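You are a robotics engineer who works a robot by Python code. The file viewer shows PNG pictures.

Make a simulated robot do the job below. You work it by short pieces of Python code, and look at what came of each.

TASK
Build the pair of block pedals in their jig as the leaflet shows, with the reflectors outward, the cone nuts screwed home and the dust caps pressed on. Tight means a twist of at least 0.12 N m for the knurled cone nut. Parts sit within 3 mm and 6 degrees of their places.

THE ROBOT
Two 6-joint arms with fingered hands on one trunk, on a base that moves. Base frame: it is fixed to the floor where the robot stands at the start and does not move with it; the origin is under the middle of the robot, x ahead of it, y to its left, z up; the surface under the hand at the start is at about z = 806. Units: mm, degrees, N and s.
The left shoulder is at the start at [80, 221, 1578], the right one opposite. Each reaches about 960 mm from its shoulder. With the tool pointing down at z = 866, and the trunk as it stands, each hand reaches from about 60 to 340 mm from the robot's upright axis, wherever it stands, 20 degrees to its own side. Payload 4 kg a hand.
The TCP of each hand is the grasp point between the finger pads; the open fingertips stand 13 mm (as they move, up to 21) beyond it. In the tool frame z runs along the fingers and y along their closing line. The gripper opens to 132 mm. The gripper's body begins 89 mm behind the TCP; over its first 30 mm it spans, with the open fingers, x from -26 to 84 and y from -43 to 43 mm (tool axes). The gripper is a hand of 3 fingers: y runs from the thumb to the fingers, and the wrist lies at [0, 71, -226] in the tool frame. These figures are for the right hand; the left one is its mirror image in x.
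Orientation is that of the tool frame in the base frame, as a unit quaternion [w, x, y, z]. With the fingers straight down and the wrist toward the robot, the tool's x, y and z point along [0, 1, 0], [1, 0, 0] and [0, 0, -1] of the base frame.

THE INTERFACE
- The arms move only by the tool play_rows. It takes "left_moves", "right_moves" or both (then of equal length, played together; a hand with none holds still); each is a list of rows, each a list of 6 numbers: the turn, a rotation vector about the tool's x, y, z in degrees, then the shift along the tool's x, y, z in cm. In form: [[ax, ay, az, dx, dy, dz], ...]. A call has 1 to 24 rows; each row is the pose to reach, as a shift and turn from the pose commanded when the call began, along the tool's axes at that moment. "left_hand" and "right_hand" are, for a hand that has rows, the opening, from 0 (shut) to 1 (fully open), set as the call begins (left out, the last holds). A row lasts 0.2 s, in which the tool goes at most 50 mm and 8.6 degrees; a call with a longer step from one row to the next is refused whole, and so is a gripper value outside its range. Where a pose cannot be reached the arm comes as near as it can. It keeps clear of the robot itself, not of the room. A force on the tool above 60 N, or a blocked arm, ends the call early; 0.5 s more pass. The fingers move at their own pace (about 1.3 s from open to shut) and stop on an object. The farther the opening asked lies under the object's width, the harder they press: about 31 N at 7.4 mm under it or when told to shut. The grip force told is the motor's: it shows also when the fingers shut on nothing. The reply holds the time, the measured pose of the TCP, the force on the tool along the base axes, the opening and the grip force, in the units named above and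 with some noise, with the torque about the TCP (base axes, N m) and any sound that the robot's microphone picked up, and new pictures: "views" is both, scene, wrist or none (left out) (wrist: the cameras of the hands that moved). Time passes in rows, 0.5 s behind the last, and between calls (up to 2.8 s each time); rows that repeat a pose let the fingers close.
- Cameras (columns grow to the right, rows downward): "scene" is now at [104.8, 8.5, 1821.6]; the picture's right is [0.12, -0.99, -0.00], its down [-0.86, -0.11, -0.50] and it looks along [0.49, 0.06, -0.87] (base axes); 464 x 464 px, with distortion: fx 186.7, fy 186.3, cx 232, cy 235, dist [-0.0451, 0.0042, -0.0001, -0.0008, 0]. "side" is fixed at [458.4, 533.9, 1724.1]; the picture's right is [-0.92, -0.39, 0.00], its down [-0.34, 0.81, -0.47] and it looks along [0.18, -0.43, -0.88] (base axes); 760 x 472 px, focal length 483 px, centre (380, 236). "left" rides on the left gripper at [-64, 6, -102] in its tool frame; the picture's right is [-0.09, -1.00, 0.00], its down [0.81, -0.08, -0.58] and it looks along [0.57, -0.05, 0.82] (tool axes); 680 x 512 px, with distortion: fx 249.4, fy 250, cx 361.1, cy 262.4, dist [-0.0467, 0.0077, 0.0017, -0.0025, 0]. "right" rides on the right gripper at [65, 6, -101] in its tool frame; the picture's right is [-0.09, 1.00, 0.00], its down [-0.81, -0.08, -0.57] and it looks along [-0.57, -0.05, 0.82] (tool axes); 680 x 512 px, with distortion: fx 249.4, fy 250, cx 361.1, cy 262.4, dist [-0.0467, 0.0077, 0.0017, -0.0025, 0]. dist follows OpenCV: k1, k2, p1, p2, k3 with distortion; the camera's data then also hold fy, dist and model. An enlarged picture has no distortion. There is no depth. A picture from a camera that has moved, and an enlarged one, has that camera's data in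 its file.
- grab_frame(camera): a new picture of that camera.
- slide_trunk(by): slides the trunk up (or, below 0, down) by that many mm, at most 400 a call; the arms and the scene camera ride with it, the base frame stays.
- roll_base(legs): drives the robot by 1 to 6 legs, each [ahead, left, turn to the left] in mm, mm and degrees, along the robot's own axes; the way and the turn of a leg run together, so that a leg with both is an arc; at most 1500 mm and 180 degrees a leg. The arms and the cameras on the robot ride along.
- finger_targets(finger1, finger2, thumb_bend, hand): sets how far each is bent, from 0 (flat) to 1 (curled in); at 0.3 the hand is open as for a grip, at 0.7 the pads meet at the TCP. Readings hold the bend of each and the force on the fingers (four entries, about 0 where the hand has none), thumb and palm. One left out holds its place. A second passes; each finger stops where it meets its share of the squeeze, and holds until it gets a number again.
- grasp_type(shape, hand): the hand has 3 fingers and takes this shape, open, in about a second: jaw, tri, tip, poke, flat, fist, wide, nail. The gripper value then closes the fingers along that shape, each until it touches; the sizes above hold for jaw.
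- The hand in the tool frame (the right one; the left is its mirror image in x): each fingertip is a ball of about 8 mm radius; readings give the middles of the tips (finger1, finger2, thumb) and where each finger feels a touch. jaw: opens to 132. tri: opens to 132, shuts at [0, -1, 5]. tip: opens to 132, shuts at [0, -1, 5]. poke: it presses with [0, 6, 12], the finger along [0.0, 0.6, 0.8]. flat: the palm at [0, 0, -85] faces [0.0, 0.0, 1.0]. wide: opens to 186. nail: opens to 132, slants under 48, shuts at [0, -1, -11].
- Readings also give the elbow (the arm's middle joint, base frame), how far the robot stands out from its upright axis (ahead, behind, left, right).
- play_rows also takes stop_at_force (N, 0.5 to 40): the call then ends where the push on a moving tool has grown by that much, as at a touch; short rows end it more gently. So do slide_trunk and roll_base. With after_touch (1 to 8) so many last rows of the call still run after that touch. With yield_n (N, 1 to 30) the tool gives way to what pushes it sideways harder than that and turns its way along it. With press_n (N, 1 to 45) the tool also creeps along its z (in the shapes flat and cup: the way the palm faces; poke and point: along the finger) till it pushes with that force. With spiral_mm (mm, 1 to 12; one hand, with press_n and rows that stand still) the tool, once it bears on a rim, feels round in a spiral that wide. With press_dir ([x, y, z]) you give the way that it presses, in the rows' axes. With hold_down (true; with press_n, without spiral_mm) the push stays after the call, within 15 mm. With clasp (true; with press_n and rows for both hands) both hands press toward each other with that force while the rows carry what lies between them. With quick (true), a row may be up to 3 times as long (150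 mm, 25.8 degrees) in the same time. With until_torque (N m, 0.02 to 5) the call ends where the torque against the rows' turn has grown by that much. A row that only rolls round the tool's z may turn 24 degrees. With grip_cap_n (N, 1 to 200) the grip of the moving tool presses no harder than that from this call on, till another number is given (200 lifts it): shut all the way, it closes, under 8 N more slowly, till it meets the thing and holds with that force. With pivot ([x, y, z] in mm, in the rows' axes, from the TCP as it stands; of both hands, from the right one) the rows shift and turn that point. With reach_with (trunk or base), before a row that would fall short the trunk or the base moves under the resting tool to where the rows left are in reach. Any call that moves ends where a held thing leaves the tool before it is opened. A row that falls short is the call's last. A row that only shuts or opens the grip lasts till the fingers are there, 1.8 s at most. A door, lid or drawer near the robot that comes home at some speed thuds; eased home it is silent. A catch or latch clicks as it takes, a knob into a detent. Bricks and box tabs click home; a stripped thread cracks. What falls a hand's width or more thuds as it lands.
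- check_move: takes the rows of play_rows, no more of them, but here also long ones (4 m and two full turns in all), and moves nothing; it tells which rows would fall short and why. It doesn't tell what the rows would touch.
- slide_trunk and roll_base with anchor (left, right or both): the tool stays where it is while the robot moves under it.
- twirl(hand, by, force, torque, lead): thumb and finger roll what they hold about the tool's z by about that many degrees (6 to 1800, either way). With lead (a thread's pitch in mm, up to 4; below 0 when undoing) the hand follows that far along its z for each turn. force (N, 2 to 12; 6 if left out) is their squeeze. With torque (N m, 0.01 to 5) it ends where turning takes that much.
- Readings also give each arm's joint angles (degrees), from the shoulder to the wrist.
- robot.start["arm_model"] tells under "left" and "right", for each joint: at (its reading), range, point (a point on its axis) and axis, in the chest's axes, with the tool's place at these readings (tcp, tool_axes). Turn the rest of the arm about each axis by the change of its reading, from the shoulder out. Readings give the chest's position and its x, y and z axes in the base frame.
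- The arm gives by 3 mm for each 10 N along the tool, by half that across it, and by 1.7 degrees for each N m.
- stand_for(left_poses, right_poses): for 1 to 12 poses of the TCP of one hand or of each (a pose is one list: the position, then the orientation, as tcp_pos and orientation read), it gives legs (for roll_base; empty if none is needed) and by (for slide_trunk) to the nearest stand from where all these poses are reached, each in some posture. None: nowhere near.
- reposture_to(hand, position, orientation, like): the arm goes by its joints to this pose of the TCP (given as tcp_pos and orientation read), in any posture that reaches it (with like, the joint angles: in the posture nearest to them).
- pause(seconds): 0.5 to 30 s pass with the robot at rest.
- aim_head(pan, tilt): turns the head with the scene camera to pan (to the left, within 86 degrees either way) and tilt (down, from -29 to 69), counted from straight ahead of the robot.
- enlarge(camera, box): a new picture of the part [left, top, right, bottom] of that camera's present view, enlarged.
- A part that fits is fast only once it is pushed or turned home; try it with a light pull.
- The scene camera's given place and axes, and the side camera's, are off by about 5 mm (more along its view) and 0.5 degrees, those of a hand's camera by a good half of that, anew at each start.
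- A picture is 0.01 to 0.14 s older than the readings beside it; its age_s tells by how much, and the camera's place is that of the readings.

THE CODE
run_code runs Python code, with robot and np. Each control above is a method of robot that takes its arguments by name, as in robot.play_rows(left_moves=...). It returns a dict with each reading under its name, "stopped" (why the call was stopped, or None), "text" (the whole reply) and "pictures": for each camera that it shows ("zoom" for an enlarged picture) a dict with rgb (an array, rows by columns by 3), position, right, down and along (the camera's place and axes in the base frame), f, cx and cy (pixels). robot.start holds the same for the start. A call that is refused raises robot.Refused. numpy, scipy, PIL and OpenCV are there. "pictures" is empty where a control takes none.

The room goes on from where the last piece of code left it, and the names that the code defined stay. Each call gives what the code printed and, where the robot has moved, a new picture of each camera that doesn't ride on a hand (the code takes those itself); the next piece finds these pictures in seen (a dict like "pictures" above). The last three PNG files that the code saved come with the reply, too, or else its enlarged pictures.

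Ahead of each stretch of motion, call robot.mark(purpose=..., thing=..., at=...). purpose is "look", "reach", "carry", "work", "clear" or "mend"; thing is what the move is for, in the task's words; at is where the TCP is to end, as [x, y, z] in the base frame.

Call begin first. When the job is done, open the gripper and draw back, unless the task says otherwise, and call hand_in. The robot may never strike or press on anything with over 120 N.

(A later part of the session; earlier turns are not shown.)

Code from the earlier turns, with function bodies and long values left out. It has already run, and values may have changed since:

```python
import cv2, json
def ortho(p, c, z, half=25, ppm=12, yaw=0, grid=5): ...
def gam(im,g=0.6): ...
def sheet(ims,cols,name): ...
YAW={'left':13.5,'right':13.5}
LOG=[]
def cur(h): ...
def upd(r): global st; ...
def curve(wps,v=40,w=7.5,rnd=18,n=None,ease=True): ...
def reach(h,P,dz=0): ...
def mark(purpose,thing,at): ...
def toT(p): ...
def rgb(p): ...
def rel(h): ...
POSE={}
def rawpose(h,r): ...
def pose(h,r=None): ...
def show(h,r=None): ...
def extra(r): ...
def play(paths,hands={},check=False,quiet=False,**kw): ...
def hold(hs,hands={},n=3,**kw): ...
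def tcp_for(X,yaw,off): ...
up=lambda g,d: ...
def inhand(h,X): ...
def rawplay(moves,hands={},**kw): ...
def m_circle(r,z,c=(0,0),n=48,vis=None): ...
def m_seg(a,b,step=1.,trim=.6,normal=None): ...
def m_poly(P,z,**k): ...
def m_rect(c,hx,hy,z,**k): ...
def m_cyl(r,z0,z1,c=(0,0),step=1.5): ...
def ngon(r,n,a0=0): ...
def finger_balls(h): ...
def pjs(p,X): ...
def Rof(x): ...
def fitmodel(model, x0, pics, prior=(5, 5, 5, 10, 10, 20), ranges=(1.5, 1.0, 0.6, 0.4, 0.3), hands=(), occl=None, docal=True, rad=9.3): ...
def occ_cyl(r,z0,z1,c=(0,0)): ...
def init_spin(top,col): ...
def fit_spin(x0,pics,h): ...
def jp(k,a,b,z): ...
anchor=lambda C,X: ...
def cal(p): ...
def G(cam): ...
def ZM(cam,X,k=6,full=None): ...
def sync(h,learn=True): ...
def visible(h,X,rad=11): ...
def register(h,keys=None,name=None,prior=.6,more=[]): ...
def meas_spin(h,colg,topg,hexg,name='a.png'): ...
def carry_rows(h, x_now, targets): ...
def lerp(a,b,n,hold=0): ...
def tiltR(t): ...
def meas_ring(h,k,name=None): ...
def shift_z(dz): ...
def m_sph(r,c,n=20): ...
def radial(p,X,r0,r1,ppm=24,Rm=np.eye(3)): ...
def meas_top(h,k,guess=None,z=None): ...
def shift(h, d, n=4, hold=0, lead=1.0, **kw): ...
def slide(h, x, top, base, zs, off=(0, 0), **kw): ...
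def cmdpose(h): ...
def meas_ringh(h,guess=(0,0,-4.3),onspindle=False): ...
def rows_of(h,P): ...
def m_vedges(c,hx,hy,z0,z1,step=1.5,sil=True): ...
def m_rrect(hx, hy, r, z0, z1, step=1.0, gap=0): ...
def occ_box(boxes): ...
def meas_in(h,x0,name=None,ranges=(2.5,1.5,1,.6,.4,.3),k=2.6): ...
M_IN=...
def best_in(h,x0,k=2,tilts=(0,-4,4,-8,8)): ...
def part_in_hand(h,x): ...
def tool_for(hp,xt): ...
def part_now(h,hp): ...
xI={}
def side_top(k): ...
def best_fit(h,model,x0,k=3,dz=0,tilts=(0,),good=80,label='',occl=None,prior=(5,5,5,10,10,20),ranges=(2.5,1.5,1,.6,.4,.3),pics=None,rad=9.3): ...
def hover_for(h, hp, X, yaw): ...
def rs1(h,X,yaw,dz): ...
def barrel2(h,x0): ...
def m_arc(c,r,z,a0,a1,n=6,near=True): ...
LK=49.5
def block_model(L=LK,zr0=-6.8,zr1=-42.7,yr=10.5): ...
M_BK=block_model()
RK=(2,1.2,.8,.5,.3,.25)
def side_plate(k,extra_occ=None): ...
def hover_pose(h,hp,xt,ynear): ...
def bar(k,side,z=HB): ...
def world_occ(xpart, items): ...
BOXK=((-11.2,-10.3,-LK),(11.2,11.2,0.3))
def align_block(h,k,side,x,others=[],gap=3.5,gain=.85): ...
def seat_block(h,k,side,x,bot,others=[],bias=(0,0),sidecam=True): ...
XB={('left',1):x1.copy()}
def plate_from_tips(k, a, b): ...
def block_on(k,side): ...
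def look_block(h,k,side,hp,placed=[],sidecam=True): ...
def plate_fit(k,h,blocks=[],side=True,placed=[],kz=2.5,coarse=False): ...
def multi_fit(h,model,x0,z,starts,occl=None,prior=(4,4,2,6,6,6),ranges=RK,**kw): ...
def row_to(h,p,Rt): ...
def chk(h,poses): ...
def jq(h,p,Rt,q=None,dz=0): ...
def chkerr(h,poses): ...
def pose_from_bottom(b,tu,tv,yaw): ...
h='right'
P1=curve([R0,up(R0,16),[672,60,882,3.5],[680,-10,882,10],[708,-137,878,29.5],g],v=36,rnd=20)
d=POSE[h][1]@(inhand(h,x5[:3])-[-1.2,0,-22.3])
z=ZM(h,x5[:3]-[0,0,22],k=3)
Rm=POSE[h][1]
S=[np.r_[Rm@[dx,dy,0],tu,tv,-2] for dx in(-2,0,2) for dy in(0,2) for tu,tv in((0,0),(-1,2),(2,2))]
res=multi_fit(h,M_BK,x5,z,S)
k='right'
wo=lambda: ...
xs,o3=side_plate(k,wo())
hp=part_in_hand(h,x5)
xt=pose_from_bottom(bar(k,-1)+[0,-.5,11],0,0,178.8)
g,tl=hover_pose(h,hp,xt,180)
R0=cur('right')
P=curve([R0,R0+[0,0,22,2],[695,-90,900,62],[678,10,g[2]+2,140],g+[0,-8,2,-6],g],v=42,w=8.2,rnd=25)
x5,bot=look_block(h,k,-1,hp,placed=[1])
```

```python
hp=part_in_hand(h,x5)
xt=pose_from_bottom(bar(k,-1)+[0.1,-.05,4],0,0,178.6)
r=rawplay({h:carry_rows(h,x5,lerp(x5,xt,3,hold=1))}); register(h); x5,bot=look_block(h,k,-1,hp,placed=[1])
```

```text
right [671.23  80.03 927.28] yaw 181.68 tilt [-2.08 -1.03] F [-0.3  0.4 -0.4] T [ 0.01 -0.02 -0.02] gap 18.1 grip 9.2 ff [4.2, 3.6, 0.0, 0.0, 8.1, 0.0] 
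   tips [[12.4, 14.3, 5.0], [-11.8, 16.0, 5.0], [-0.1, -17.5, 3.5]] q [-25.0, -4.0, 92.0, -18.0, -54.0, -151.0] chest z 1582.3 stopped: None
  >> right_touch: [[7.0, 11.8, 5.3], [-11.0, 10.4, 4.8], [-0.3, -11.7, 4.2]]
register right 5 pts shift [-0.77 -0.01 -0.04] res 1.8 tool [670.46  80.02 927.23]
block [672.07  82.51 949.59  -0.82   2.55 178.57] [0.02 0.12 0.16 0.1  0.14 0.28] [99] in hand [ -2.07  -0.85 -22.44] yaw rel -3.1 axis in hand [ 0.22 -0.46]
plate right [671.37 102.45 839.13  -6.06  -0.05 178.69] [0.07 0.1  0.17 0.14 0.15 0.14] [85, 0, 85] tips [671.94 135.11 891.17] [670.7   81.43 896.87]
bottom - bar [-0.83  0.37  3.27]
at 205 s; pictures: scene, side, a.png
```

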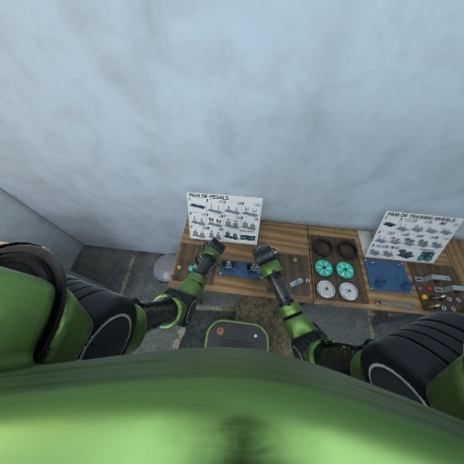

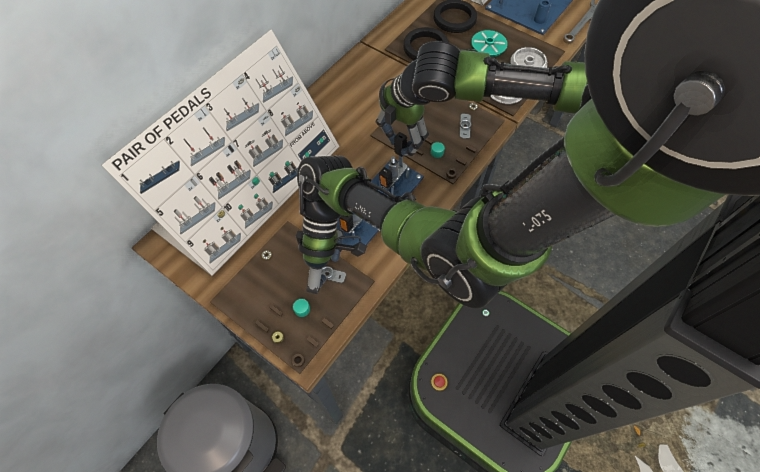

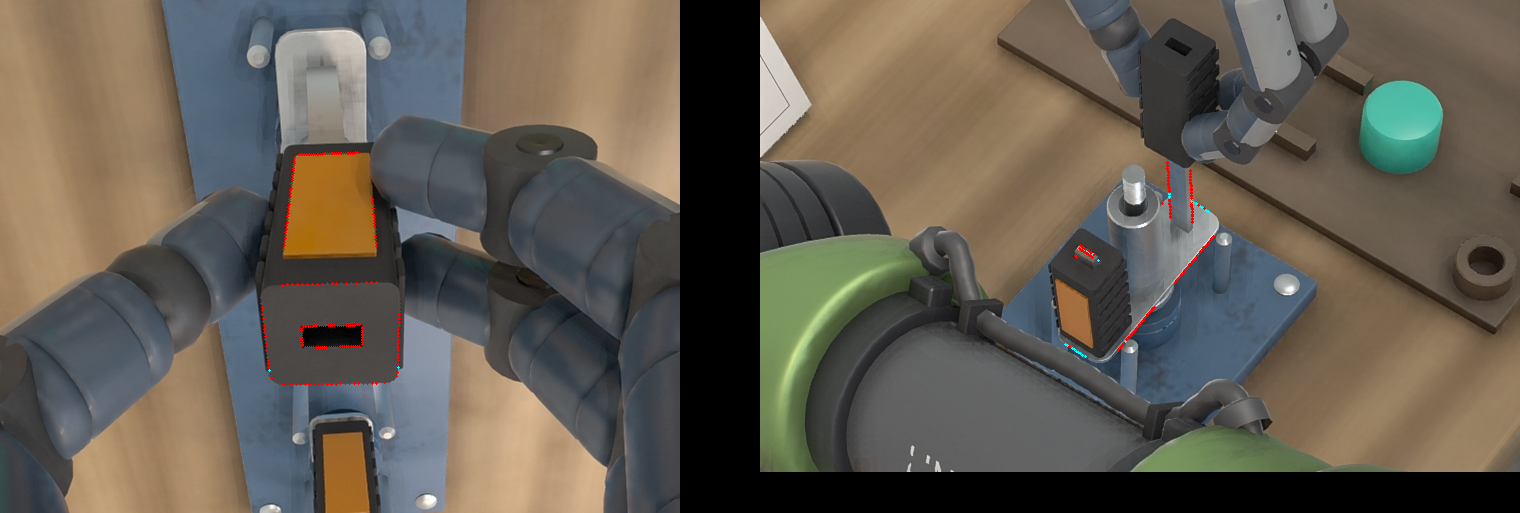

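```python
hp=part_in_hand(h,x5); t=bar(k,-1)
pts=[(0,0,2.4,2.2),(0,0,.8,1.9),(0,0,-1.2,1.5),(0,-.2,-3.6,1.1),(0,-.8,-6.1,.7),(0.05,-2.1,-9.6,.3),(.1,-3.9,-13.6,0),(.2,-5.7,-18,0),(.3,-6.9,-23,0),(.35,-7.4,-29,0),(.4,-7.5,-35,0),(.4,-7.5,-41,0),(.4,-7.5,-47,0),(.4,-7.5,-52,0),(.4,-7.5,-55,0),(.4,-7.5,-57,0),(.4,-7.5,-58.7,0),(.4,-7.5,-60.5,0)]
T=[pose_from_bottom(t+p[:3],-.8*p[3]/2.2,p[3],178.6+1.0*min(1,i/9)) for i,p in enumerate(pts)]
r=rawplay({h:carry_rows(h,x5,T)},stop_at_force=2.5); register(h)
x5,o1=best_fit(h,M_BK,part_now(h,hp),k=3,dz=-22,label='block',ranges=RK,tilts=(0,3,-3)); bot=x5[:3]+Rof(x5)@[0,0,-LK]; print('bottom',bot)
sheet([o1,rgb(ZM('side',x5[:3]-[0,0,20]))],2,'a.png')
```

```text
right [669.98  71.92 864.7 ] yaw 182.76 tilt [ 0.24 -0.44] F [-0.4 -0.9  2.9] T [0.02 0.   0.  ] gap 18.2 grip 10.2 ff [4.3, 4.2, 0.0, 0.0, 8.3, 0.0] 
   tips [[12.4, 14.3, 5.0], [-12.2, 14.8, 4.6], [-0.1, -17.5, 3.5]] q [-24.0, -3.0, 80.0, -21.0, -40.0, -147.0] chest z 1582.4 stopped: None
  >> right_touch: [[7.3, 10.8, 6.0], [-10.6, 10.3, 3.2], [0.0, -12.1, 4.0]]
register right 3 pts shift [0.39 0.23 1.17] res 1.3 tool [670.37  72.15 865.87]
block [670.76  74.09 888.69   0.39  -0.04 179.03] [0.03 0.12 0.16 0.1  0.14 0.3 ] [75] in hand [ -1.73  -0.57 -22.83] yaw rel -3.74 axis in hand [ 0.84 -0.15]
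bottom [670.8   74.42 839.19]
at 209 s; pictures: scene, side, a.png
```

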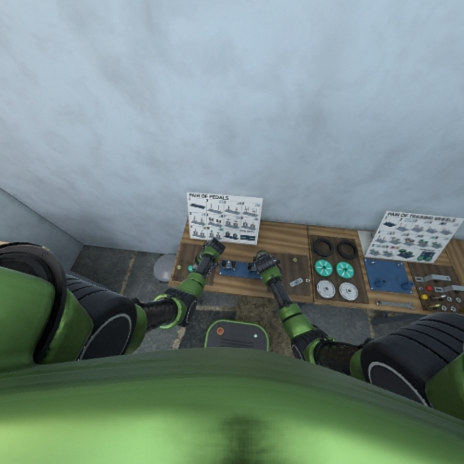

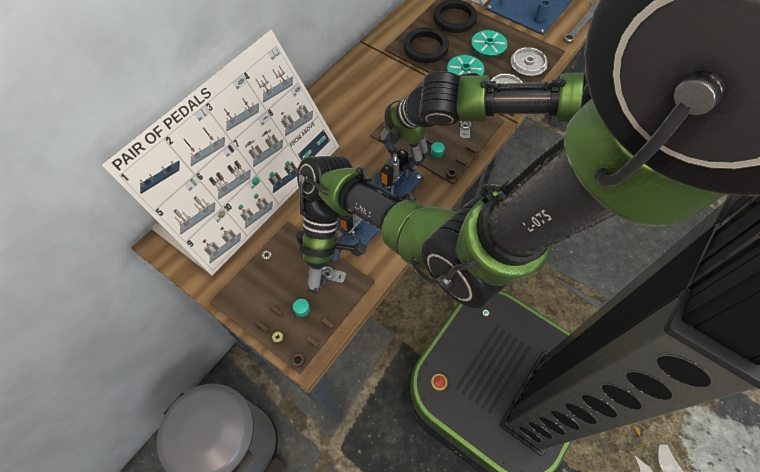

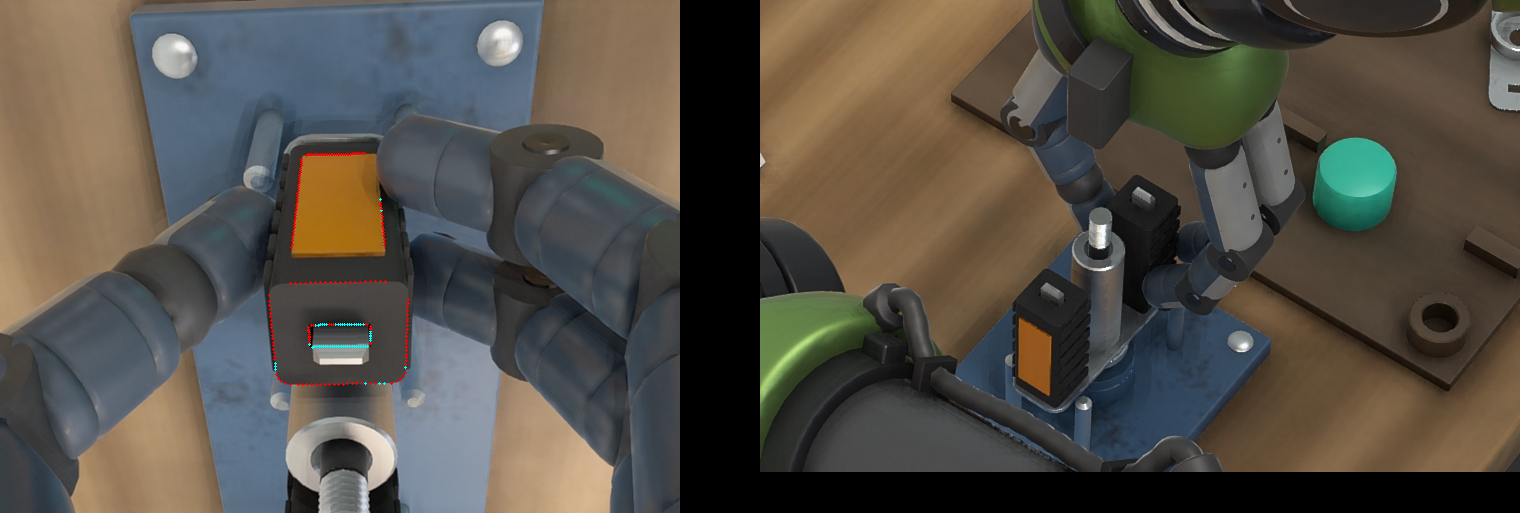

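```python
XB['right',-1]=x5
sync('left',learn=False)
z=ZM('left',[651.1,367.2,808],k=2.4); z2=ZM('left',[651.1,367.2,810],k=6)
sheet([rgb(z),rgb(z2),ortho(cal(z),[651.1,367.2],808.6,half=42,ppm=8,yaw=21.7),ortho(cal(z2),[651.1,367.2],814.6,half=16,ppm=20,yaw=21.7)],2,'a.png')
```

```text
at 209 s; pictures: a.png
```

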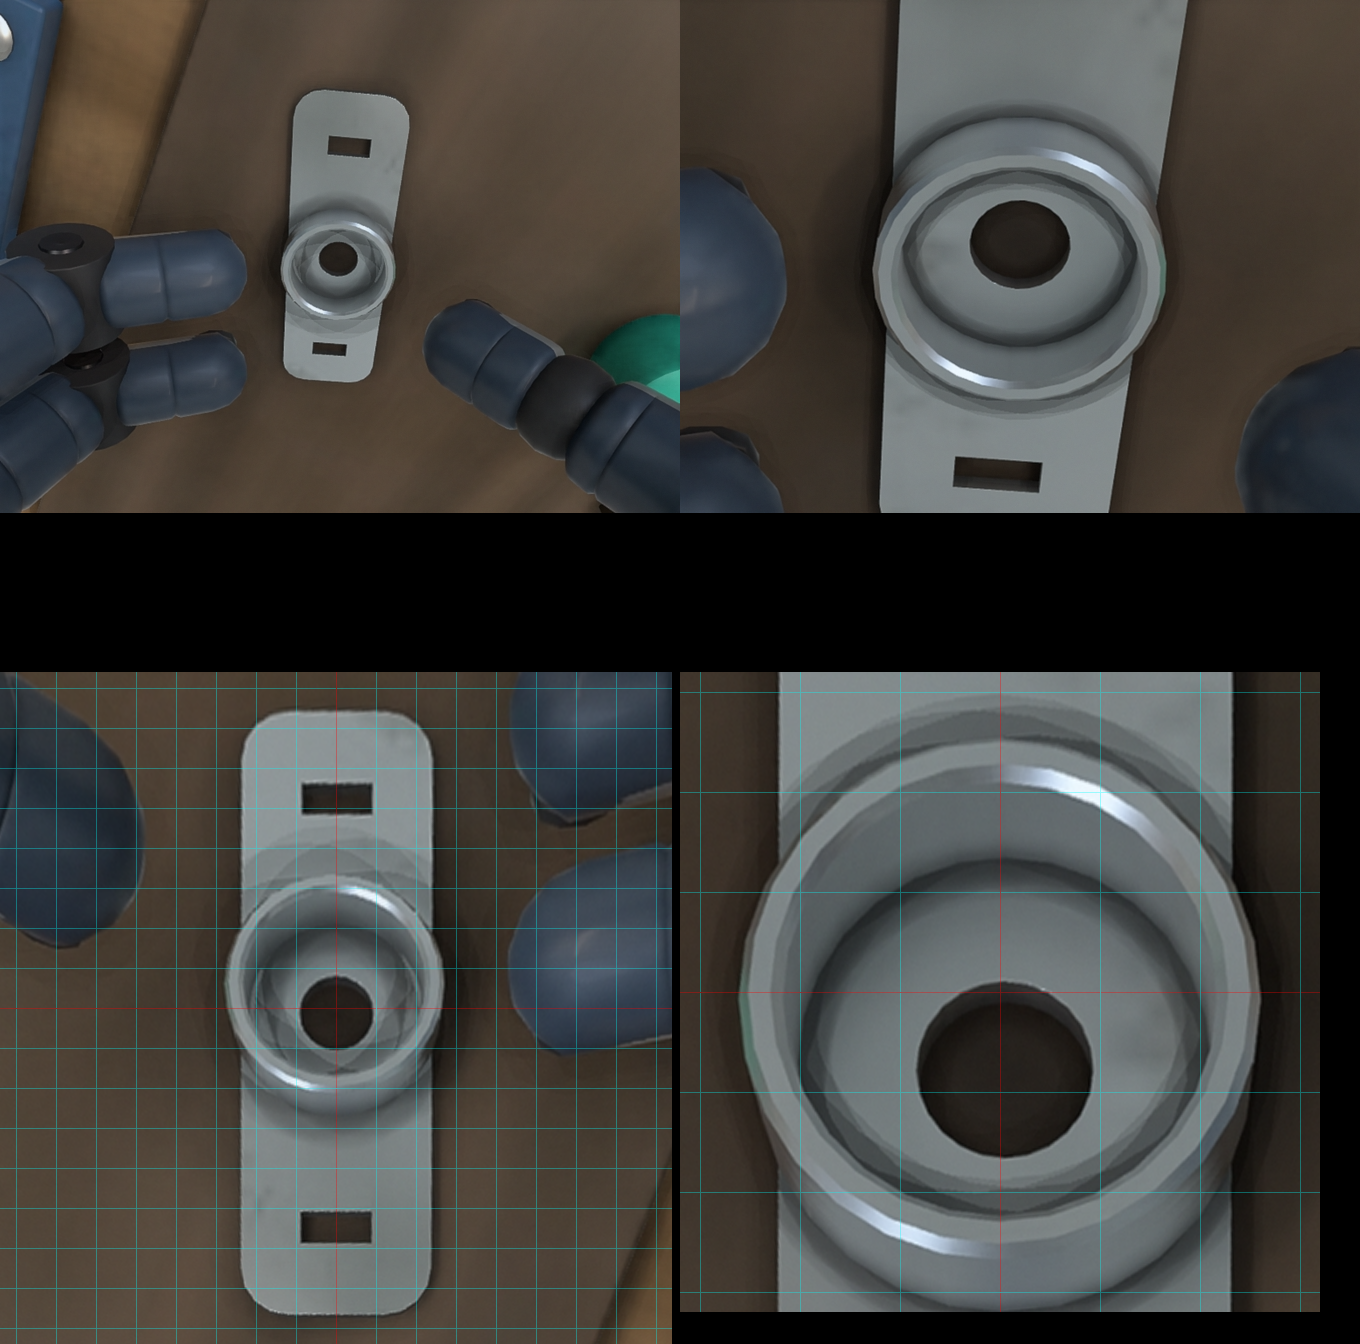

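```python
for i,l in enumerate(LOG):
    for hh in('left','right'):
        t=l.get(hh+'_touch'); ft=l.get(hh+'_fingertips')
        if t and ft and ft[0][2]<-5: print(i,hh,'gap',l[hh+'_finger_gap'],'tips',ft,'touch',t,'z',l[hh+'_tcp_pos'][2] if hh+'_tcp_pos' in l else '')
X=np.vstack([m(np.array([0,70,100.]))[0] for m in M_IN]); print(sorted(set(np.round(X[:,2],1)))[:12])
def mk_out(hc=7,ro=13,ri=10.6,ch=.6):
    M=[m_rrect(12,38,5,-2,0,gap=15)]+m_rect((0,27),4.5,1.9,0,step=.6,trim=.4)+m_rect((0,-27),4.5,1.9,0,step=.6,trim=.4)
    M+=[m_circle(4.6,0,n=32),m_circle(ro,hc-ch,vis='far',n=64),m_circle(ri,hc-ch,vis='near',n=56)]
    return M
OCC_OUT=lambda X,c:np.zeros(len(X),bool)
for hc in(6,6.5,7,7.5):
    f=fitmodel(mk_out(hc),[650.5,367,808.6,0,0,-68.3],[z,z2],hands=['left'],ranges=(1.5,1,.6,.4,.3,.2),prior=(3,3,3,3,3,5)); print(hc,f['x'],f['inl'])
    if hc==7: fo=f
sheet(fo['ov'],2,'a.png')
```

```text
17 left gap 30.3 tips [[-12.6, 23.3, -11.6], [12.7, 23.0, -10.9], [0.1, -23.5, -12.0]] touch [None, None, [-0.3, -23.2, -2.9]] z 805.0
18 left gap 9.3 tips [[-12.5, 13.2, -10.8], [12.2, 12.6, -10.7], [-0.1, -12.2, -14.4]] touch [[-6.7, 6.7, -2.7], [7.8, 6.5, -3.4], [1.1, -9.3, -5.9]] z 805.5
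19 left gap 8.3 tips [[-11.6, 12.8, -10.6], [11.9, 12.0, -10.8], [0.2, -12.3, -12.7]] touch [[-7.1, 5.5, -2.6], [7.3, 6.3, -3.8], [3.2, -9.9, -2.3]] z 829.7
20 left gap 8.2 tips [[-11.6, 12.8, -10.6], [11.9, 12.0, -10.8], [0.2, -12.3, -12.7]] touch [[-7.1, 6.6, -2.4], [6.5, 7.4, -2.7], [3.2, -9.5, -3.4]] z 928.6
21 left gap 7.3 tips [[-11.9, 12.0, -10.5], [11.8, 12.1, -10.1], [1.0, -11.1, -12.9]] touch [[-6.6, 6.5, -3.6], [6.9, 6.5, -3.2], [2.3, -9.5, -4.1]] z 908.5
22 left gap 7.3 tips [[-11.9, 12.0, -10.5], [11.8, 12.1, -10.1], [1.0, -11.1, -12.9]] touch [[-7.2, 7.0, -3.1], [8.3, 6.8, -2.9], [2.9, -8.5, -4.3]] z 907.0
23 left gap 7.5 tips [[-11.9, 12.0, -10.5], [12.4, 12.3, -11.2], [1.0, -11.1, -12.9]] touch [[-6.9, 6.8, -3.0], [6.5, 7.4, -2.9], [1.4, -8.8, -3.8]] z 831.3
25 right gap 30.1 tips [[12.5, 23.3, -10.8], [-11.5, 22.9, -11.8], [0.5, -23.7, -11.7]] touch [None, None, [1.8, -23.1, -1.0]] z 804.2
26 right gap 9.4 tips [[11.9, 11.7, -11.2], [-12.0, 13.2, -11.3], [-0.1, -13.2, -12.7]] touch [[7.1, 6.9, -3.4], [-6.5, 8.7, -3.1], [-0.2, -9.1, -6.7]] z 803.9
27 right gap 7.6 tips [[12.0, 11.2, -11.1], [-12.1, 12.2, -11.2], [0.4, -12.5, -12.5]] touch [[6.6, 5.9, -2.8], [-6.5, 6.7, -3.7], [-2.4, -9.9, -2.5]] z 830.8
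28 right gap 7.6 tips [[12.0, 11.2, -11.1], [-12.1, 12.2, -11.2], [0.1, -12.4, -13.1]] touch [[7.0, 6.2, -3.3], [-7.5, 7.1, -2.2], [-1.6, -10.0, -3.7]] z 908.8
29 right gap 7.9 tips [[11.3, 11.8, -10.0], [-11.2, 12.7, -10.6], [0.1, -10.8, -14.8]] touch [[6.9, 6.9, -2.4], [-7.5, 8.4, -2.7], [-0.4, -8.2, -3.8]] z 909.0
30 right gap 7.3 tips [[12.4, 12.2, -10.5], [-12.6, 11.7, -10.8], [0.3, -11.5, -13.8]] touch [[6.8, 7.2, -2.6], [-7.6, 8.0, -2.7], [-0.1, -6.9, -6.0]] z 833.3
34 left gap 32.9 tips [[-12.2, 24.2, -9.9], [12.4, 24.4, -11.0], [-0.6, -25.9, -11.9]] touch [None, None, [0.2, -24.4, -1.3]] z 805.1
34 right gap 33.2 tips [[12.0, 25.3, -11.3], [-12.4, 24.4, -11.0], [0.1, -25.8, -12.8]] touch [None, None, [-2.3, -25.0, -2.4]] z 805.2
35 left gap 18.6 tips [[-12.1, 16.4, -10.6], [12.3, 16.1, -11.5], [-0.2, -15.9, -14.5]] touch [[-10.4, 10.1, -6.7], [11.4, 11.1, -7.0], [0.4, -13.5, -7.8]] z 804.9
35 right gap 18.7 tips [[11.6, 16.3, -10.6], [-12.3, 16.3, -10.9], [0.5, -17.6, -12.8]] touch [[12.4, 10.6, -7.5], [-11.6, 11.4, -7.1], [-0.2, -12.6, -6.7]] z 805.2
36 left gap 15.4 tips [[-12.0, 15.1, -10.9], [12.1, 15.3, -10.9], [-1.0, -16.4, -13.3]] touch [[-11.8, 10.7, -6.2], [11.0, 10.2, -5.4], [-3.4, -14.7, -3.0]] z 837.3
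36 right gap 17.0 tips [[11.6, 16.3, -10.6], [-12.3, 16.3, -10.9], [-0.2, -15.8, -13.8]] touch [[12.1, 10.2, -4.6], [-11.5, 10.9, -4.3], [-0.4, -12.9, -4.7]] z 806.8
37 left gap 15.1 tips [[-12.0, 15.1, -10.9], [12.4, 16.0, -10.3], [0.1, -15.1, -12.6]] touch [[-10.5, 11.6, -4.5], [11.9, 10.9, -5.3], [-2.0, -13.4, -2.7]] z 918.8
37 right gap 16.9 tips [[11.6, 16.3, -10.6], [-12.3, 16.3, -10.9], [-0.2, -15.8, -13.8]] touch [[12.4, 11.0, -4.1], [-10.8, 10.7, -5.4], [-0.2, -12.5, -4.8]] z 806.9
38 left gap 15.1 tips [[-12.2, 15.7, -9.0], [12.4, 16.0, -10.3], [0.1, -15.1, -12.6]] touch [[-10.5, 10.9, -4.3], [11.2, 11.0, -4.3], [-2.5, -13.3, -3.3]] z 907.9
38 right gap 16.9 tips [[11.6, 16.3, -10.6], [-12.3, 16.3, -10.9], [-0.2, -15.8, -13.8]] touch [[12.8, 10.5, -3.4], [-11.1, 11.7, -5.1], [0.1, -13.6, -4.8]] z 806.9
39 left gap 15.1 tips [[-12.6, 15.6, -11.4], [12.1, 14.5, -11.6], [0.2, -16.7, -13.1]] touch [[-12.1, 10.2, -5.2], [9.6, 9.7, -5.0], [-1.0, -13.9, -2.5]] z 833.3
39 right gap 16.8 tips [[11.6, 16.3, -10.6], [-12.3, 16.3, -10.9], [-0.2, -15.8, -13.8]] touch [[12.1, 11.3, -5.8], [-9.5, 11.7, -5.1], [-0.6, -14.5, -3.2]] z 807.1
40 right gap 16.5 tips [[11.6, 16.3, -10.6], [-12.3, 16.3, -10.9], [-0.2, -15.8, -13.8]] touch [[12.0, 10.8, -5.0], [-9.5, 10.8, -5.3], [-0.9, -14.4, -4.3]] z 807.2
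41 right gap 15.3 tips [[11.7, 15.3, -11.5], [-11.8, 14.5, -11.2], [-0.2, -15.8, -13.8]] touch [[12.6, 9.8, -3.0], [-8.7, 10.2, -4.3], [-1.1, -13.8, -2.3]] z 837.6
42 right gap 14.7 tips [[11.4, 16.2, -10.4], [-12.1, 15.0, -9.5], [-0.2, -15.8, -13.8]] touch [[12.6, 10.5, -2.6], [-10.0, 10.8, -2.6], [-1.0, -13.1, -3.0]] z 920.4
43 right gap 14.7 tips [[11.9, 15.0, -10.1], [-12.1, 15.0, -9.5], [-0.2, -15.8, -13.8]] touch [[12.3, 11.3, -2.7], [-10.5, 11.3, -3.2], [-0.9, -12.9, -3.3]] z 907.0
44 right gap 16.0 tips [[11.6, 15.7, -9.8], [-11.4, 15.8, -10.1], [-0.3, -15.2, -14.8]] touch [[12.5, 10.7, -3.1], [-10.1, 10.5, -2.9], [-0.7, -12.8, -4.1]] z 834.6
[np.float64(-1.2), np.float64(-0.2), np.float64(0.0), np.float64(4.0), np.float64(5.5), np.float64(7.0), np.float64(8.5), np.float64(10.0), np.float64(11.5), np.float64(13.0), np.float64(14.5), np.float64(16.0)]
6 [650.71 367.02 808.35  -0.28   0.4  -68.35] [79, 71]
6.5 [650.73 367.04 808.25  -0.15   0.29 -68.38] [81, 76]
7 [650.84 367.07 807.97   0.74   0.38 -68.4 ] [79, 76]
7.5 [650.86 367.09 807.95   0.47   0.29 -68.41] [73, 72]
at 209 s; pictures: a.png
```

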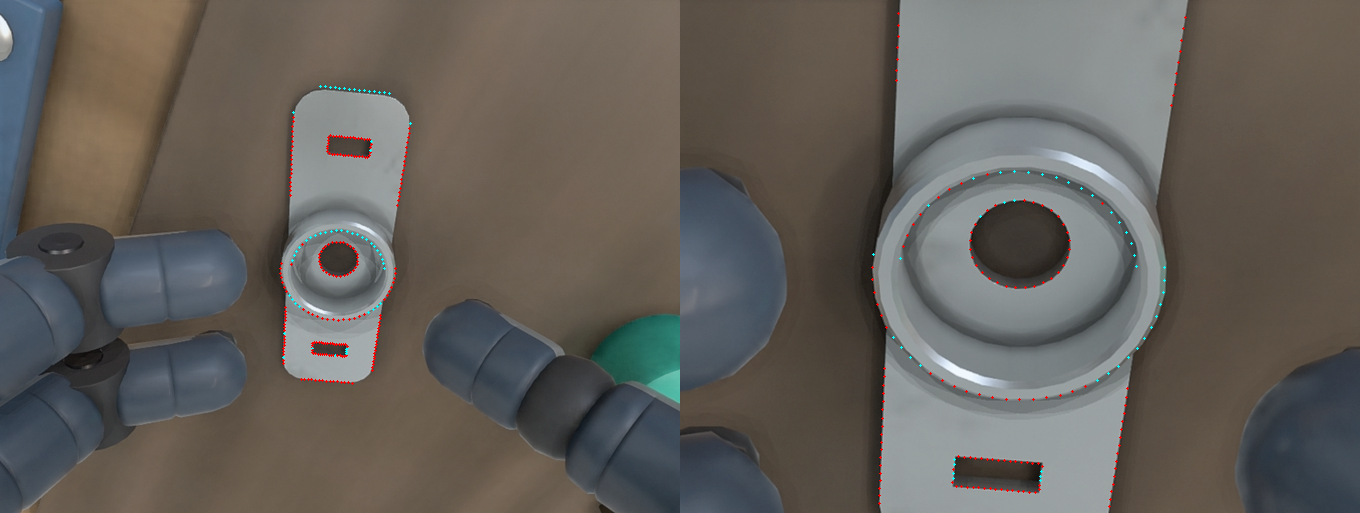

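```python
def mk_out(hc=6.6,ro=13,ri=10.5,ch=.6):
    M=[m_rrect(12,38,5,-1.2,-.2,gap=15)]+m_rect((0,27),4.5,1.9,0,step=.6,trim=.4)+m_rect((0,-27),4.5,1.9,0,step=.6,trim=.4)
    M+=[m_circle(4.6,0,n=32),m_circle(ro,hc-ch,vis='far',n=64),m_circle(ri,hc-ch,vis='near',n=56)]
    return M
M_OUT=mk_out()
def fit_out(h,x0,starts=None,label='outer',extra_pics=[],occl=None,prior=(3,3,3,6,6,6)):
    x0=np.array(x0,float); z=ZM(h,x0[:3]+[0,0,2],k=2.3); Rm=POSE[h][1]
    S=starts or [np.zeros(6)]
    res=multi_fit(h,M_OUT,x0,[z]+extra_pics,S,prior=prior,ranges=(2,1.2,.8,.5,.3,.25),rad=8.8,occl=occl); f=res[0]; x=f['x']
    print(label,x,f['sd'],f['inl'],'in hand',inhand(h,x[:3]),'yaw rel',((x[5]-YAW[h]+90)%180-90).round(2),'axis in hand',np.degrees(Rm.T@Rof(x)[:,2])[:2]); return x,f['ov'][0]
h='left'; xo,o=fit_out(h,[650.7,367,808.3,0,0,-68.4+90-90])
sheet([o],1,'a.png')
```

```text
outer [650.99 367.04 807.81   1.93   0.71 -68.42] [0.12 0.06 0.25 0.66 0.36 0.09] [80] in hand [-0.17 -0.42 19.72] yaw rel -0.1 axis in hand [-0.07  2.14]
at 209 s; pictures: a.png
```

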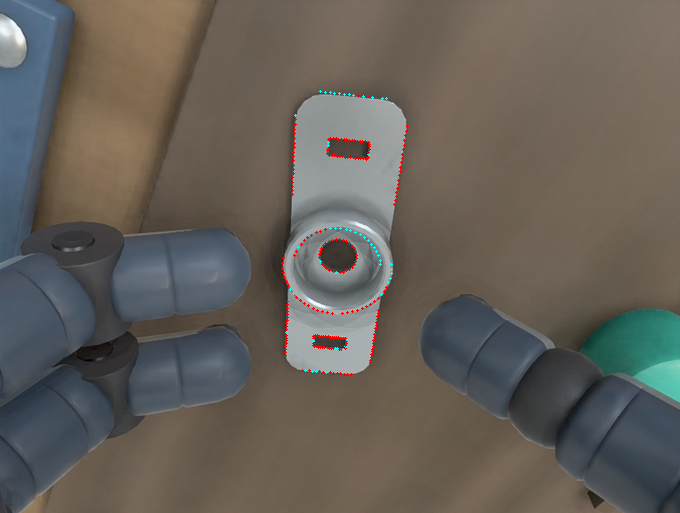

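```python
def flat_edges(hx,hy,r,z,gap=15):
    return [m_rrect(hx,hy,r,z,z,gap=gap)]
zz=ZM('left',[650.8,367,810],k=2.3); z6=ZM('left',[650.8,367,812],k=6)
base=lambda hy,zt:flat_edges(12,hy,5,zt)+m_rect((0,27),4.5,1.9,0,step=.6,trim=.4)+m_rect((0,-27),4.5,1.9,0,step=.6,trim=.4)+[m_circle(4.6,0,n=32)]
for hy in(37.5,38):
  for zt in(0,-.4):
    f=fitmodel(base(hy,zt),[650.8,367,808.4,0,0,-68.4],[zz],hands=['left'],ranges=(1,.6,.4,.3,.2),prior=(3,3,3,3,3,5)); print(hy,zt,f['x'],f['sd'],f['inl'])
f=fitmodel(base(38,0),[650.8,367,808.4,0,0,-68.4],[zz],hands=['left'],ranges=(1,.6,.4,.3,.2),prior=(3,3,3,.01,.01,5)); xf=f['x']; print(xf,f['inl'])
ims=[]
for hc in(6.5,7):
    im=ortho(cal(z6),xf[:2],xf[2]+hc,half=15,ppm=24,yaw=21.6,grid=0); im=gam(im,.8).copy(); c=len(im)//2
    for rr in(10.4,11,12.4,13):
        for a in np.radians(np.arange(0,360,6)): cv2.circle(im,(int(c+rr*24*np.cos(a)),int(c+rr*24*np.sin(a))),1,(255,0,0),-1)
    ims.append(im)
sheet(ims,2,'a.png')
```

```text
37.5 0 [650.86 367.   808.11   0.34   0.3  -68.43] [0.14 0.08 0.32 1.32 0.55 0.08] [81]
37.5 -0.4 [650.56 366.89 808.68  -0.26   0.74 -68.4 ] [0.15 0.08 0.33 1.3  0.53 0.09] [80]
38 0 [650.83 367.01 808.16  -0.29   0.23 -68.43] [0.12 0.07 0.29 1.06 0.44 0.08] [96]
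38 -0.4 [650.84 367.01 808.18   0.22   0.39 -68.44] [0.13 0.07 0.3  1.17 0.5  0.09] [88]
[650.94 367.07 807.86  -0.     0.   -68.43] [97]
at 209 s; pictures: a.png
```

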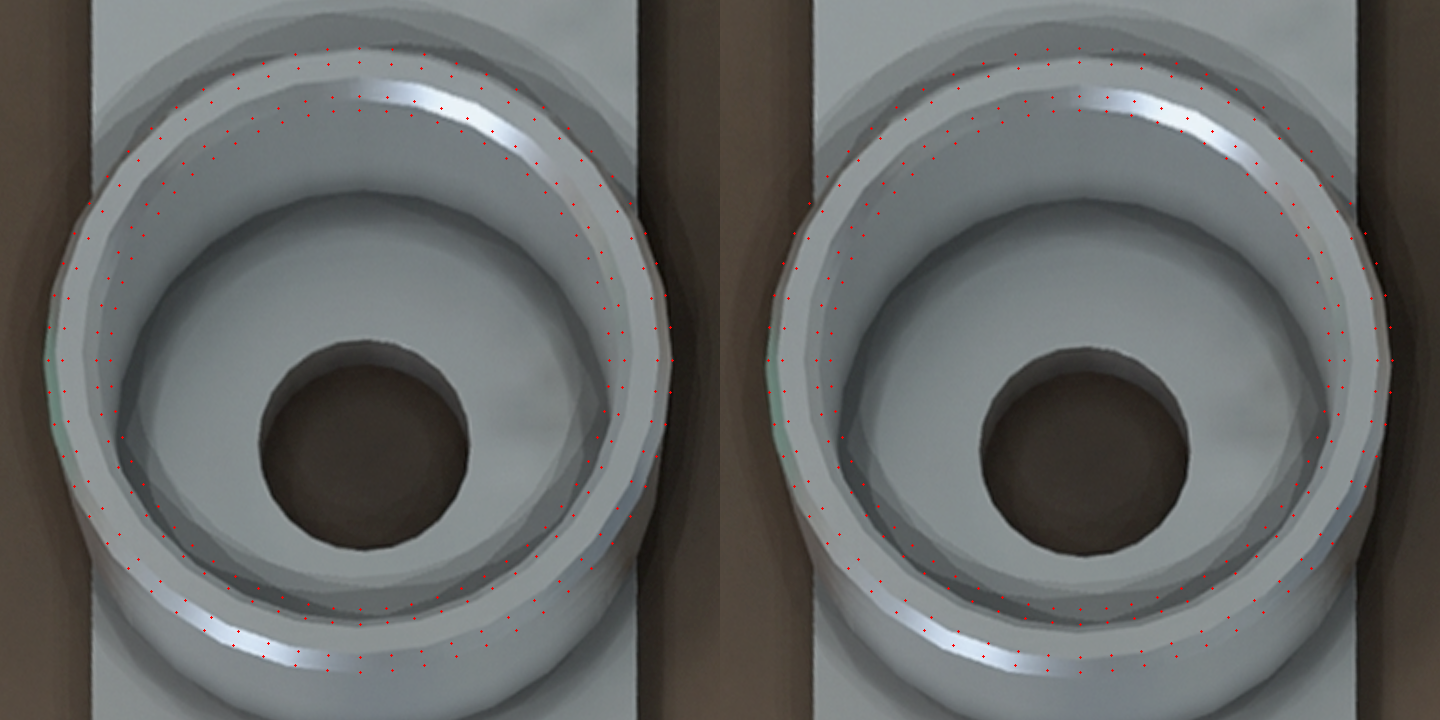

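```python
def m_carc(r,z,half,near,n=24,c=(0,0)):
    def f(cam):
        a0=np.arctan2(cam[1]-c[1],cam[0]-c[0])+(0 if near else np.pi); a=a0+np.radians(np.linspace(-half,half,n))
        return np.c_[c[0]+r*np.cos(a),c[1]+r*np.sin(a),np.full(n,z)],np.c_[-np.sin(a),np.cos(a),0*a]
    return f
M_OUT=base(38,0)+[m_carc(12.55,7,50,False),m_carc(11.35,7,50,True),m_cyl(13,3,6.4,step=.6)]
xo,o=fit_out(h,xf)
d=POSE[h][1]@(inhand(h,xo[:3])-[0,1,0]); d[2]=808.5-POSE[h][0][2]; print(d)
mark('reach','outer plate for left pedal',[651,367,805])
r=shift(h,d,n=4,lead=.7)
rows=[np.r_[0,0,0,0,0,z/10] for z in(1.5,2.8,3.5,3.5,3.5,3.5)]
r=rawplay({h:rows},press_n=2.5)
xo,o=fit_out(h,xo); sheet([o],1,'a.png')
```

```text
outer [650.87 367.02 808.01  -0.25   0.13 -68.45] [0.1  0.06 0.22 0.55 0.28 0.08] [92] in hand [-0.29 -0.45 19.53] yaw rel -0.13 axis in hand [ 0.19 -0.1 ]
[ -0.8    1.21 -19.03]
left [649.76 368.51 808.94] yaw -68.39 tilt [-0.11 -0.05] F [0.8 0.1 0. ] T [ 0.    0.   -0.01] gap 34.6 grip 0.1 ff [0.1, 0.1, 0.0, 0.0, 0.1, 0.0] 
   tips [[-12.3, 24.4, -11.0], [12.2, 24.9, -10.8], [0.2, -26.2, -12.1]] q [-10.0, 10.0, 54.0, -33.0, -88.0, -50.0] chest z 1582.3 stopped: None
  >> right_touch: [[7.2, 11.6, 4.8], [-10.9, 10.2, 4.1], [-0.1, -10.7, 3.3]]
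left [650.28 368.53 803.61] yaw -68.42 tilt [-0.14  0.14] F [-0.8 -0.3  3.3] T [ 0.02 -0.01  0.03] gap 34.9 grip 0.0 ff [0.1, 0.0, 0.1, 0.0, 2.8, 0.1] 
   tips [[-12.3, 24.4, -11.0], [12.2, 24.9, -10.8], [0.2, -26.2, -12.1]] q [-10.0, 11.0, 52.0, -33.0, -87.0, -49.0] chest z 1583.7 stopped: None
  >> left_mean force: [-1.04, 0.88, 4.04]
  >> left_touch: [-, -, [-0.1, -25.2, -1.9]]
  >> right_mean force: [0.03, -0.76, 1.97]
  >> right_touch: [[7.5, 12.0, 4.7], [-11.8, 10.2, 4.6], [0.1, -11.8, 2.3]]
outer [650.61 367.18 807.56  -0.35   0.27 -68.53] [0.09 0.05 0.15 0.45 0.22 0.07] [92] in hand [-0.2   1.36 -3.95] yaw rel -0.11 axis in hand [ 0.3  -0.41]
at 212 s; pictures: scene, side, a.png
```

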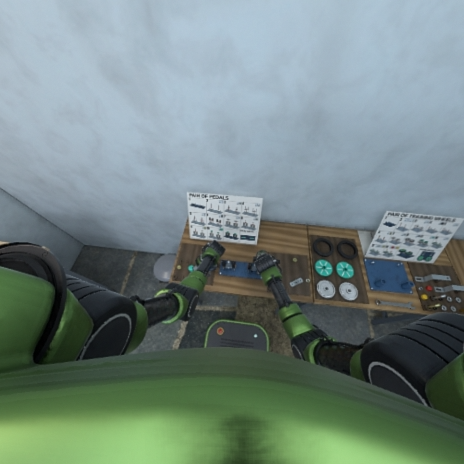

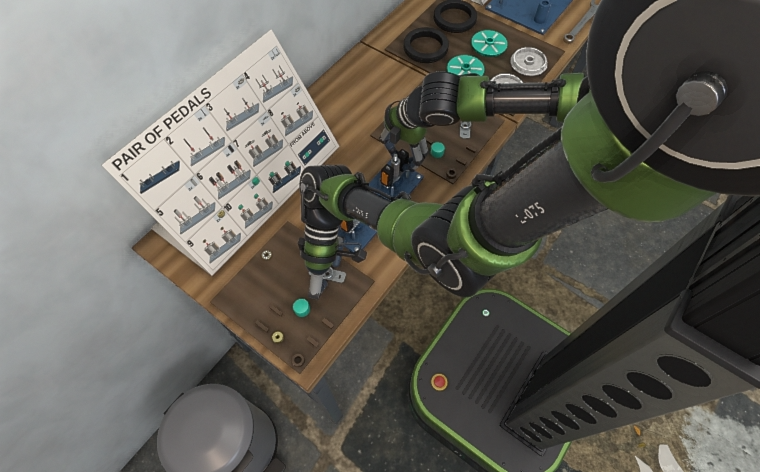

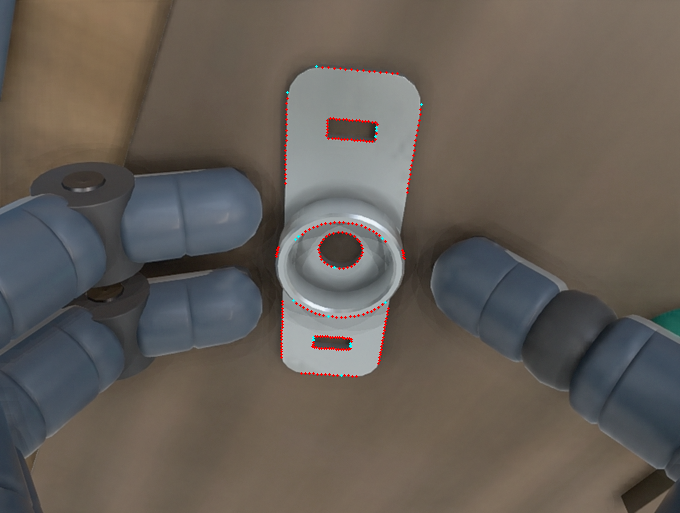

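```python
r=rawplay({h:[np.zeros(6)]*3},hands={h:0},press_n=2.5,grip_cap_n=9)
xo,o1=fit_out(h,xo,starts=[np.r_[0,0,dz,t*POSE[h][1][0,0],t*POSE[h][1][1,0],0] for dz in(0,1.5) for t in(0,-5,5)]); hpo=part_in_hand(h,xo)
mark('carry','outer plate onto left pedal',[672,240.7,886])
Rm=POSE[h][1]
r=rawplay({h:[np.r_[0,0,0,Rm.T@[0,0,z/10]] for z in(4,11,19,25)]})
xo,o2=fit_out(h,part_now(h,hpo),starts=[np.r_[0,0,dz,t*POSE[h][1][0,0],t*POSE[h][1][1,0],0] for dz in(0,-1.5) for t in(0,-5,5)])
sheet([o1,o2],2,'a.png')
```

```text
left [651.06 367.69 803.34] yaw -68.41 tilt [-0.08 -0.08] F [0.9 0.3 3. ] T [-0.07  0.    0.03] gap 20.1 grip 9.0 ff [4.7, 3.9, 0.0, 0.0, 8.6, 0.0] 
   tips [[-12.3, 17.9, -11.3], [11.9, 17.4, -11.0], [0.4, -17.6, -13.2]] q [-10.0, 11.0, 52.0, -33.0, -87.0, -49.0] chest z 1583.8 stopped: None
  >> left_mean force: [0.11, 0.26, 1.5]
  >> left_touch: [[-9.6, 13.1, -4.8], [10.5, 13.2, -5.5], [-0.1, -11.1, -11.8]]
  >> right_mean force: [-0.21, -0.79, 1.55]
  >> right_touch: [[7.2, 10.9, 4.6], [-11.4, 10.2, 4.2], [-0.1, -11.0, 3.6]]
outer [651.08 366.54 808.13   4.52   2.02 -68.46] [0.09 0.05 0.16 0.53 0.25 0.08] [90] in hand [-0.41  1.09 -4.79] yaw rel -0.05 axis in hand [0.11 4.99]
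left [649.72 368.56 828.32] yaw -68.50 tilt [-0.05 -0.01] F [ 0.1  0.6 -0.1] T [-0.02 -0.04 -0.01] gap 19.5 grip 8.7 ff [4.1, 3.8, 0.0, 0.0, 7.7, 0.0] 
   tips [[-11.5, 17.5, -9.7], [11.9, 17.4, -11.0], [0.4, -17.6, -13.2]] q [-10.0, 8.0, 60.0, -33.0, -92.0, -52.0] chest z 1583.7 stopped: None
  >> left_touch: [[-10.4, 13.2, -5.0], [10.9, 12.9, -4.9], [-0.2, -11.6, -12.7]]
  >> right_touch: [[7.4, 10.9, 4.6], [-10.9, 10.0, 3.9], [-0.5, -11.1, 2.8]]
outer [649.67 367.41 832.92   6.56   1.9  -68.73] [0.09 0.05 0.16 0.5  0.24 0.08] [86] in hand [-0.47  1.06 -4.59] yaw rel -0.23 axis in hand [-0.68  6.78]
at 215 s; pictures: scene, side, a.png
```

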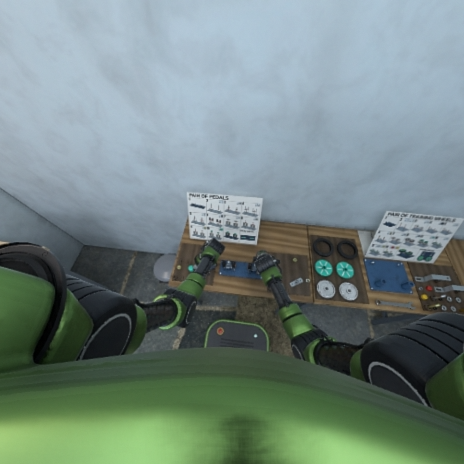

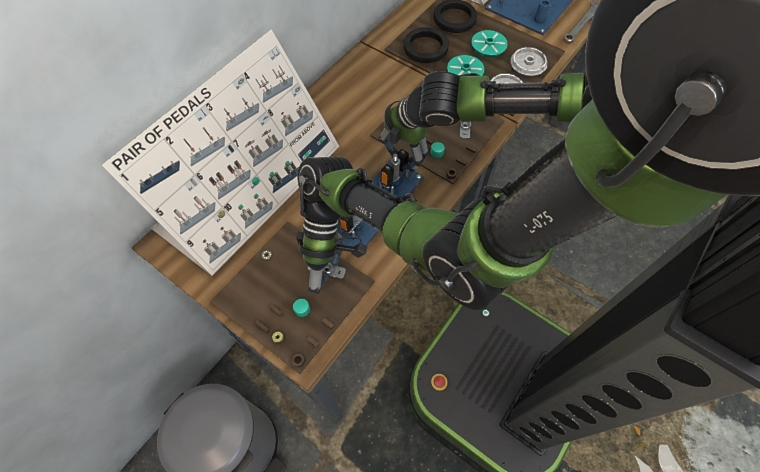

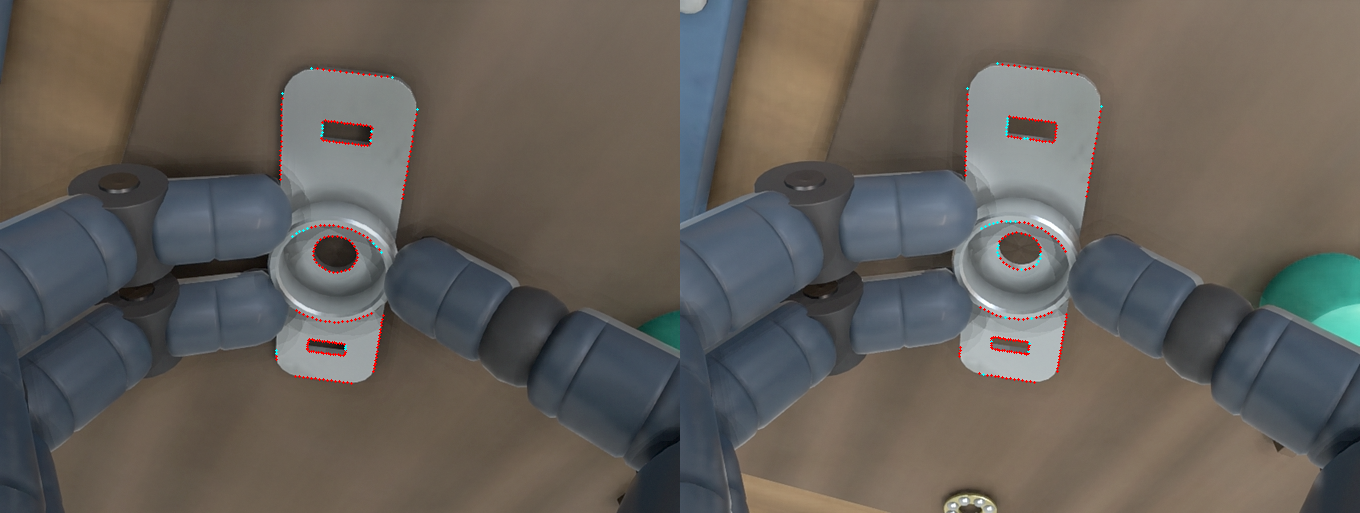

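```python
hpo=part_in_hand('left',xo)
mark('clear','block on right pedal',cur('right'))
r=upd(robot.grasp_type(shape='nail',hand='right')); extra(r); sync('right'); sync('left')
gL,tl=hover_pose('left',hpo,[672,303,924,0,0,179.6],-180); print(gL,tl)
L0=cur('left'); R0=cur('right'); gR=np.array([628.0,-139.3,830,30.])
PR=curve([R0,R0+[0,-10,18,0],[668,10,895,170],[645,-90,870,90],gR+[0,3,12,6],gR],v=42,w=8.2,rnd=25)
PL=curve([L0,L0+[0,0,25,-3],[662,345,905,-120],gL+[0,8,1,6],gL],n=len(PR),rnd=25)
print(len(PR),reach('right',PR)); print(reach('left',PL))
mark('carry','outer plate onto left pedal',[672,240.7,886])
TILT={'left':tl}; r=play({'left':PL,'right':PR},hands={'right':34/132}); TILT={}
register('left')
xo,o1=fit_out('left',part_now('left',hpo),starts=[np.r_[0,0,0,0,t,0] for t in(0,-3,3)])
sheet([o1,rgb(ZM('left',[672,241,895],k=4)),rgb(ZM('side',[672,241,880])),rgb(ZM('side',[671,101,880]))],2,'a.png')
```

```text
>> left_touch: [[-9.7, 13.0, -5.7], [11.4, 12.9, -5.0], [0.1, -10.9, -12.4]]
[ 672.51  302.58  919.31 -180.18] (np.float64(-6.773233252201911), np.float64(0.7030385959198827))
21 21/5 26/5 33/5 42/5 51/5 55/4 51/4 47/4 43/4 39/4 35/4 31/4 28/4 25/4 22/4 19/4 17/4 15/4 13/4 13/4 14/4
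21/4 22/4 23/4 25/4 27/4 30/4 32/4 35/4 38/4 41/4 44/4 47/4 50/4 52/5 46/5 39/5 32/5 25/5 17/5 11/5 9/5
left [673.08 303.75 917.66] yaw -180.03 tilt [-6.74  0.56] F [-0.6 -0.4 -0.2] T [-0.01 -0.02  0.01] gap 19.5 grip 8.7 ff [4.5, 3.2, 0.0, 0.0, 7.4, 0.1] 
   tips [[-11.2, 17.9, -11.5], [11.9, 17.4, -11.0], [0.6, -18.3, -12.3]] q [-12.0, -5.0, 92.0, -9.0, -55.0, -165.0] chest z 1582.4 stopped: None
   miss [ 0.58  1.16 -1.65  0.14]
right [ 627.2  -140.33  829.94] yaw 30.13 tilt [-0.    0.03] F [0.2 0.3 0.3] T [-0.   -0.04 -0.01] gap 35.4 grip 0.1 ff [0.1, 0.0, 0.0, 0.0, 0.0, 0.0] 
   tips [[12.1, 25.5, -11.1], [-11.6, 26.0, -10.9], [-0.1, -26.1, -11.7]] q [5.0, 10.0, 58.0, -22.0, -101.0, -33.0] chest z 1582.4 stopped: None
   miss [-0.8  -1.03 -0.06  0.13]
  >> left_touch: [[-8.5, 12.6, -3.9], [12.6, 13.5, -5.0], [0.0, -11.4, -12.4]]
register left 6 pts shift [-0.49 -0.7  -0.41] res 2.9 tool [672.59 303.05 917.25]
outer [672.31 303.03 921.     0.36   2.73 179.49] [0.03 0.11 0.17 0.17 0.48 0.08] [90] in hand [-0.02  0.73 -3.69] yaw rel -0.47 axis in hand [-0.19  4.02]
at 221 s; pictures: scene, side, a.png
```

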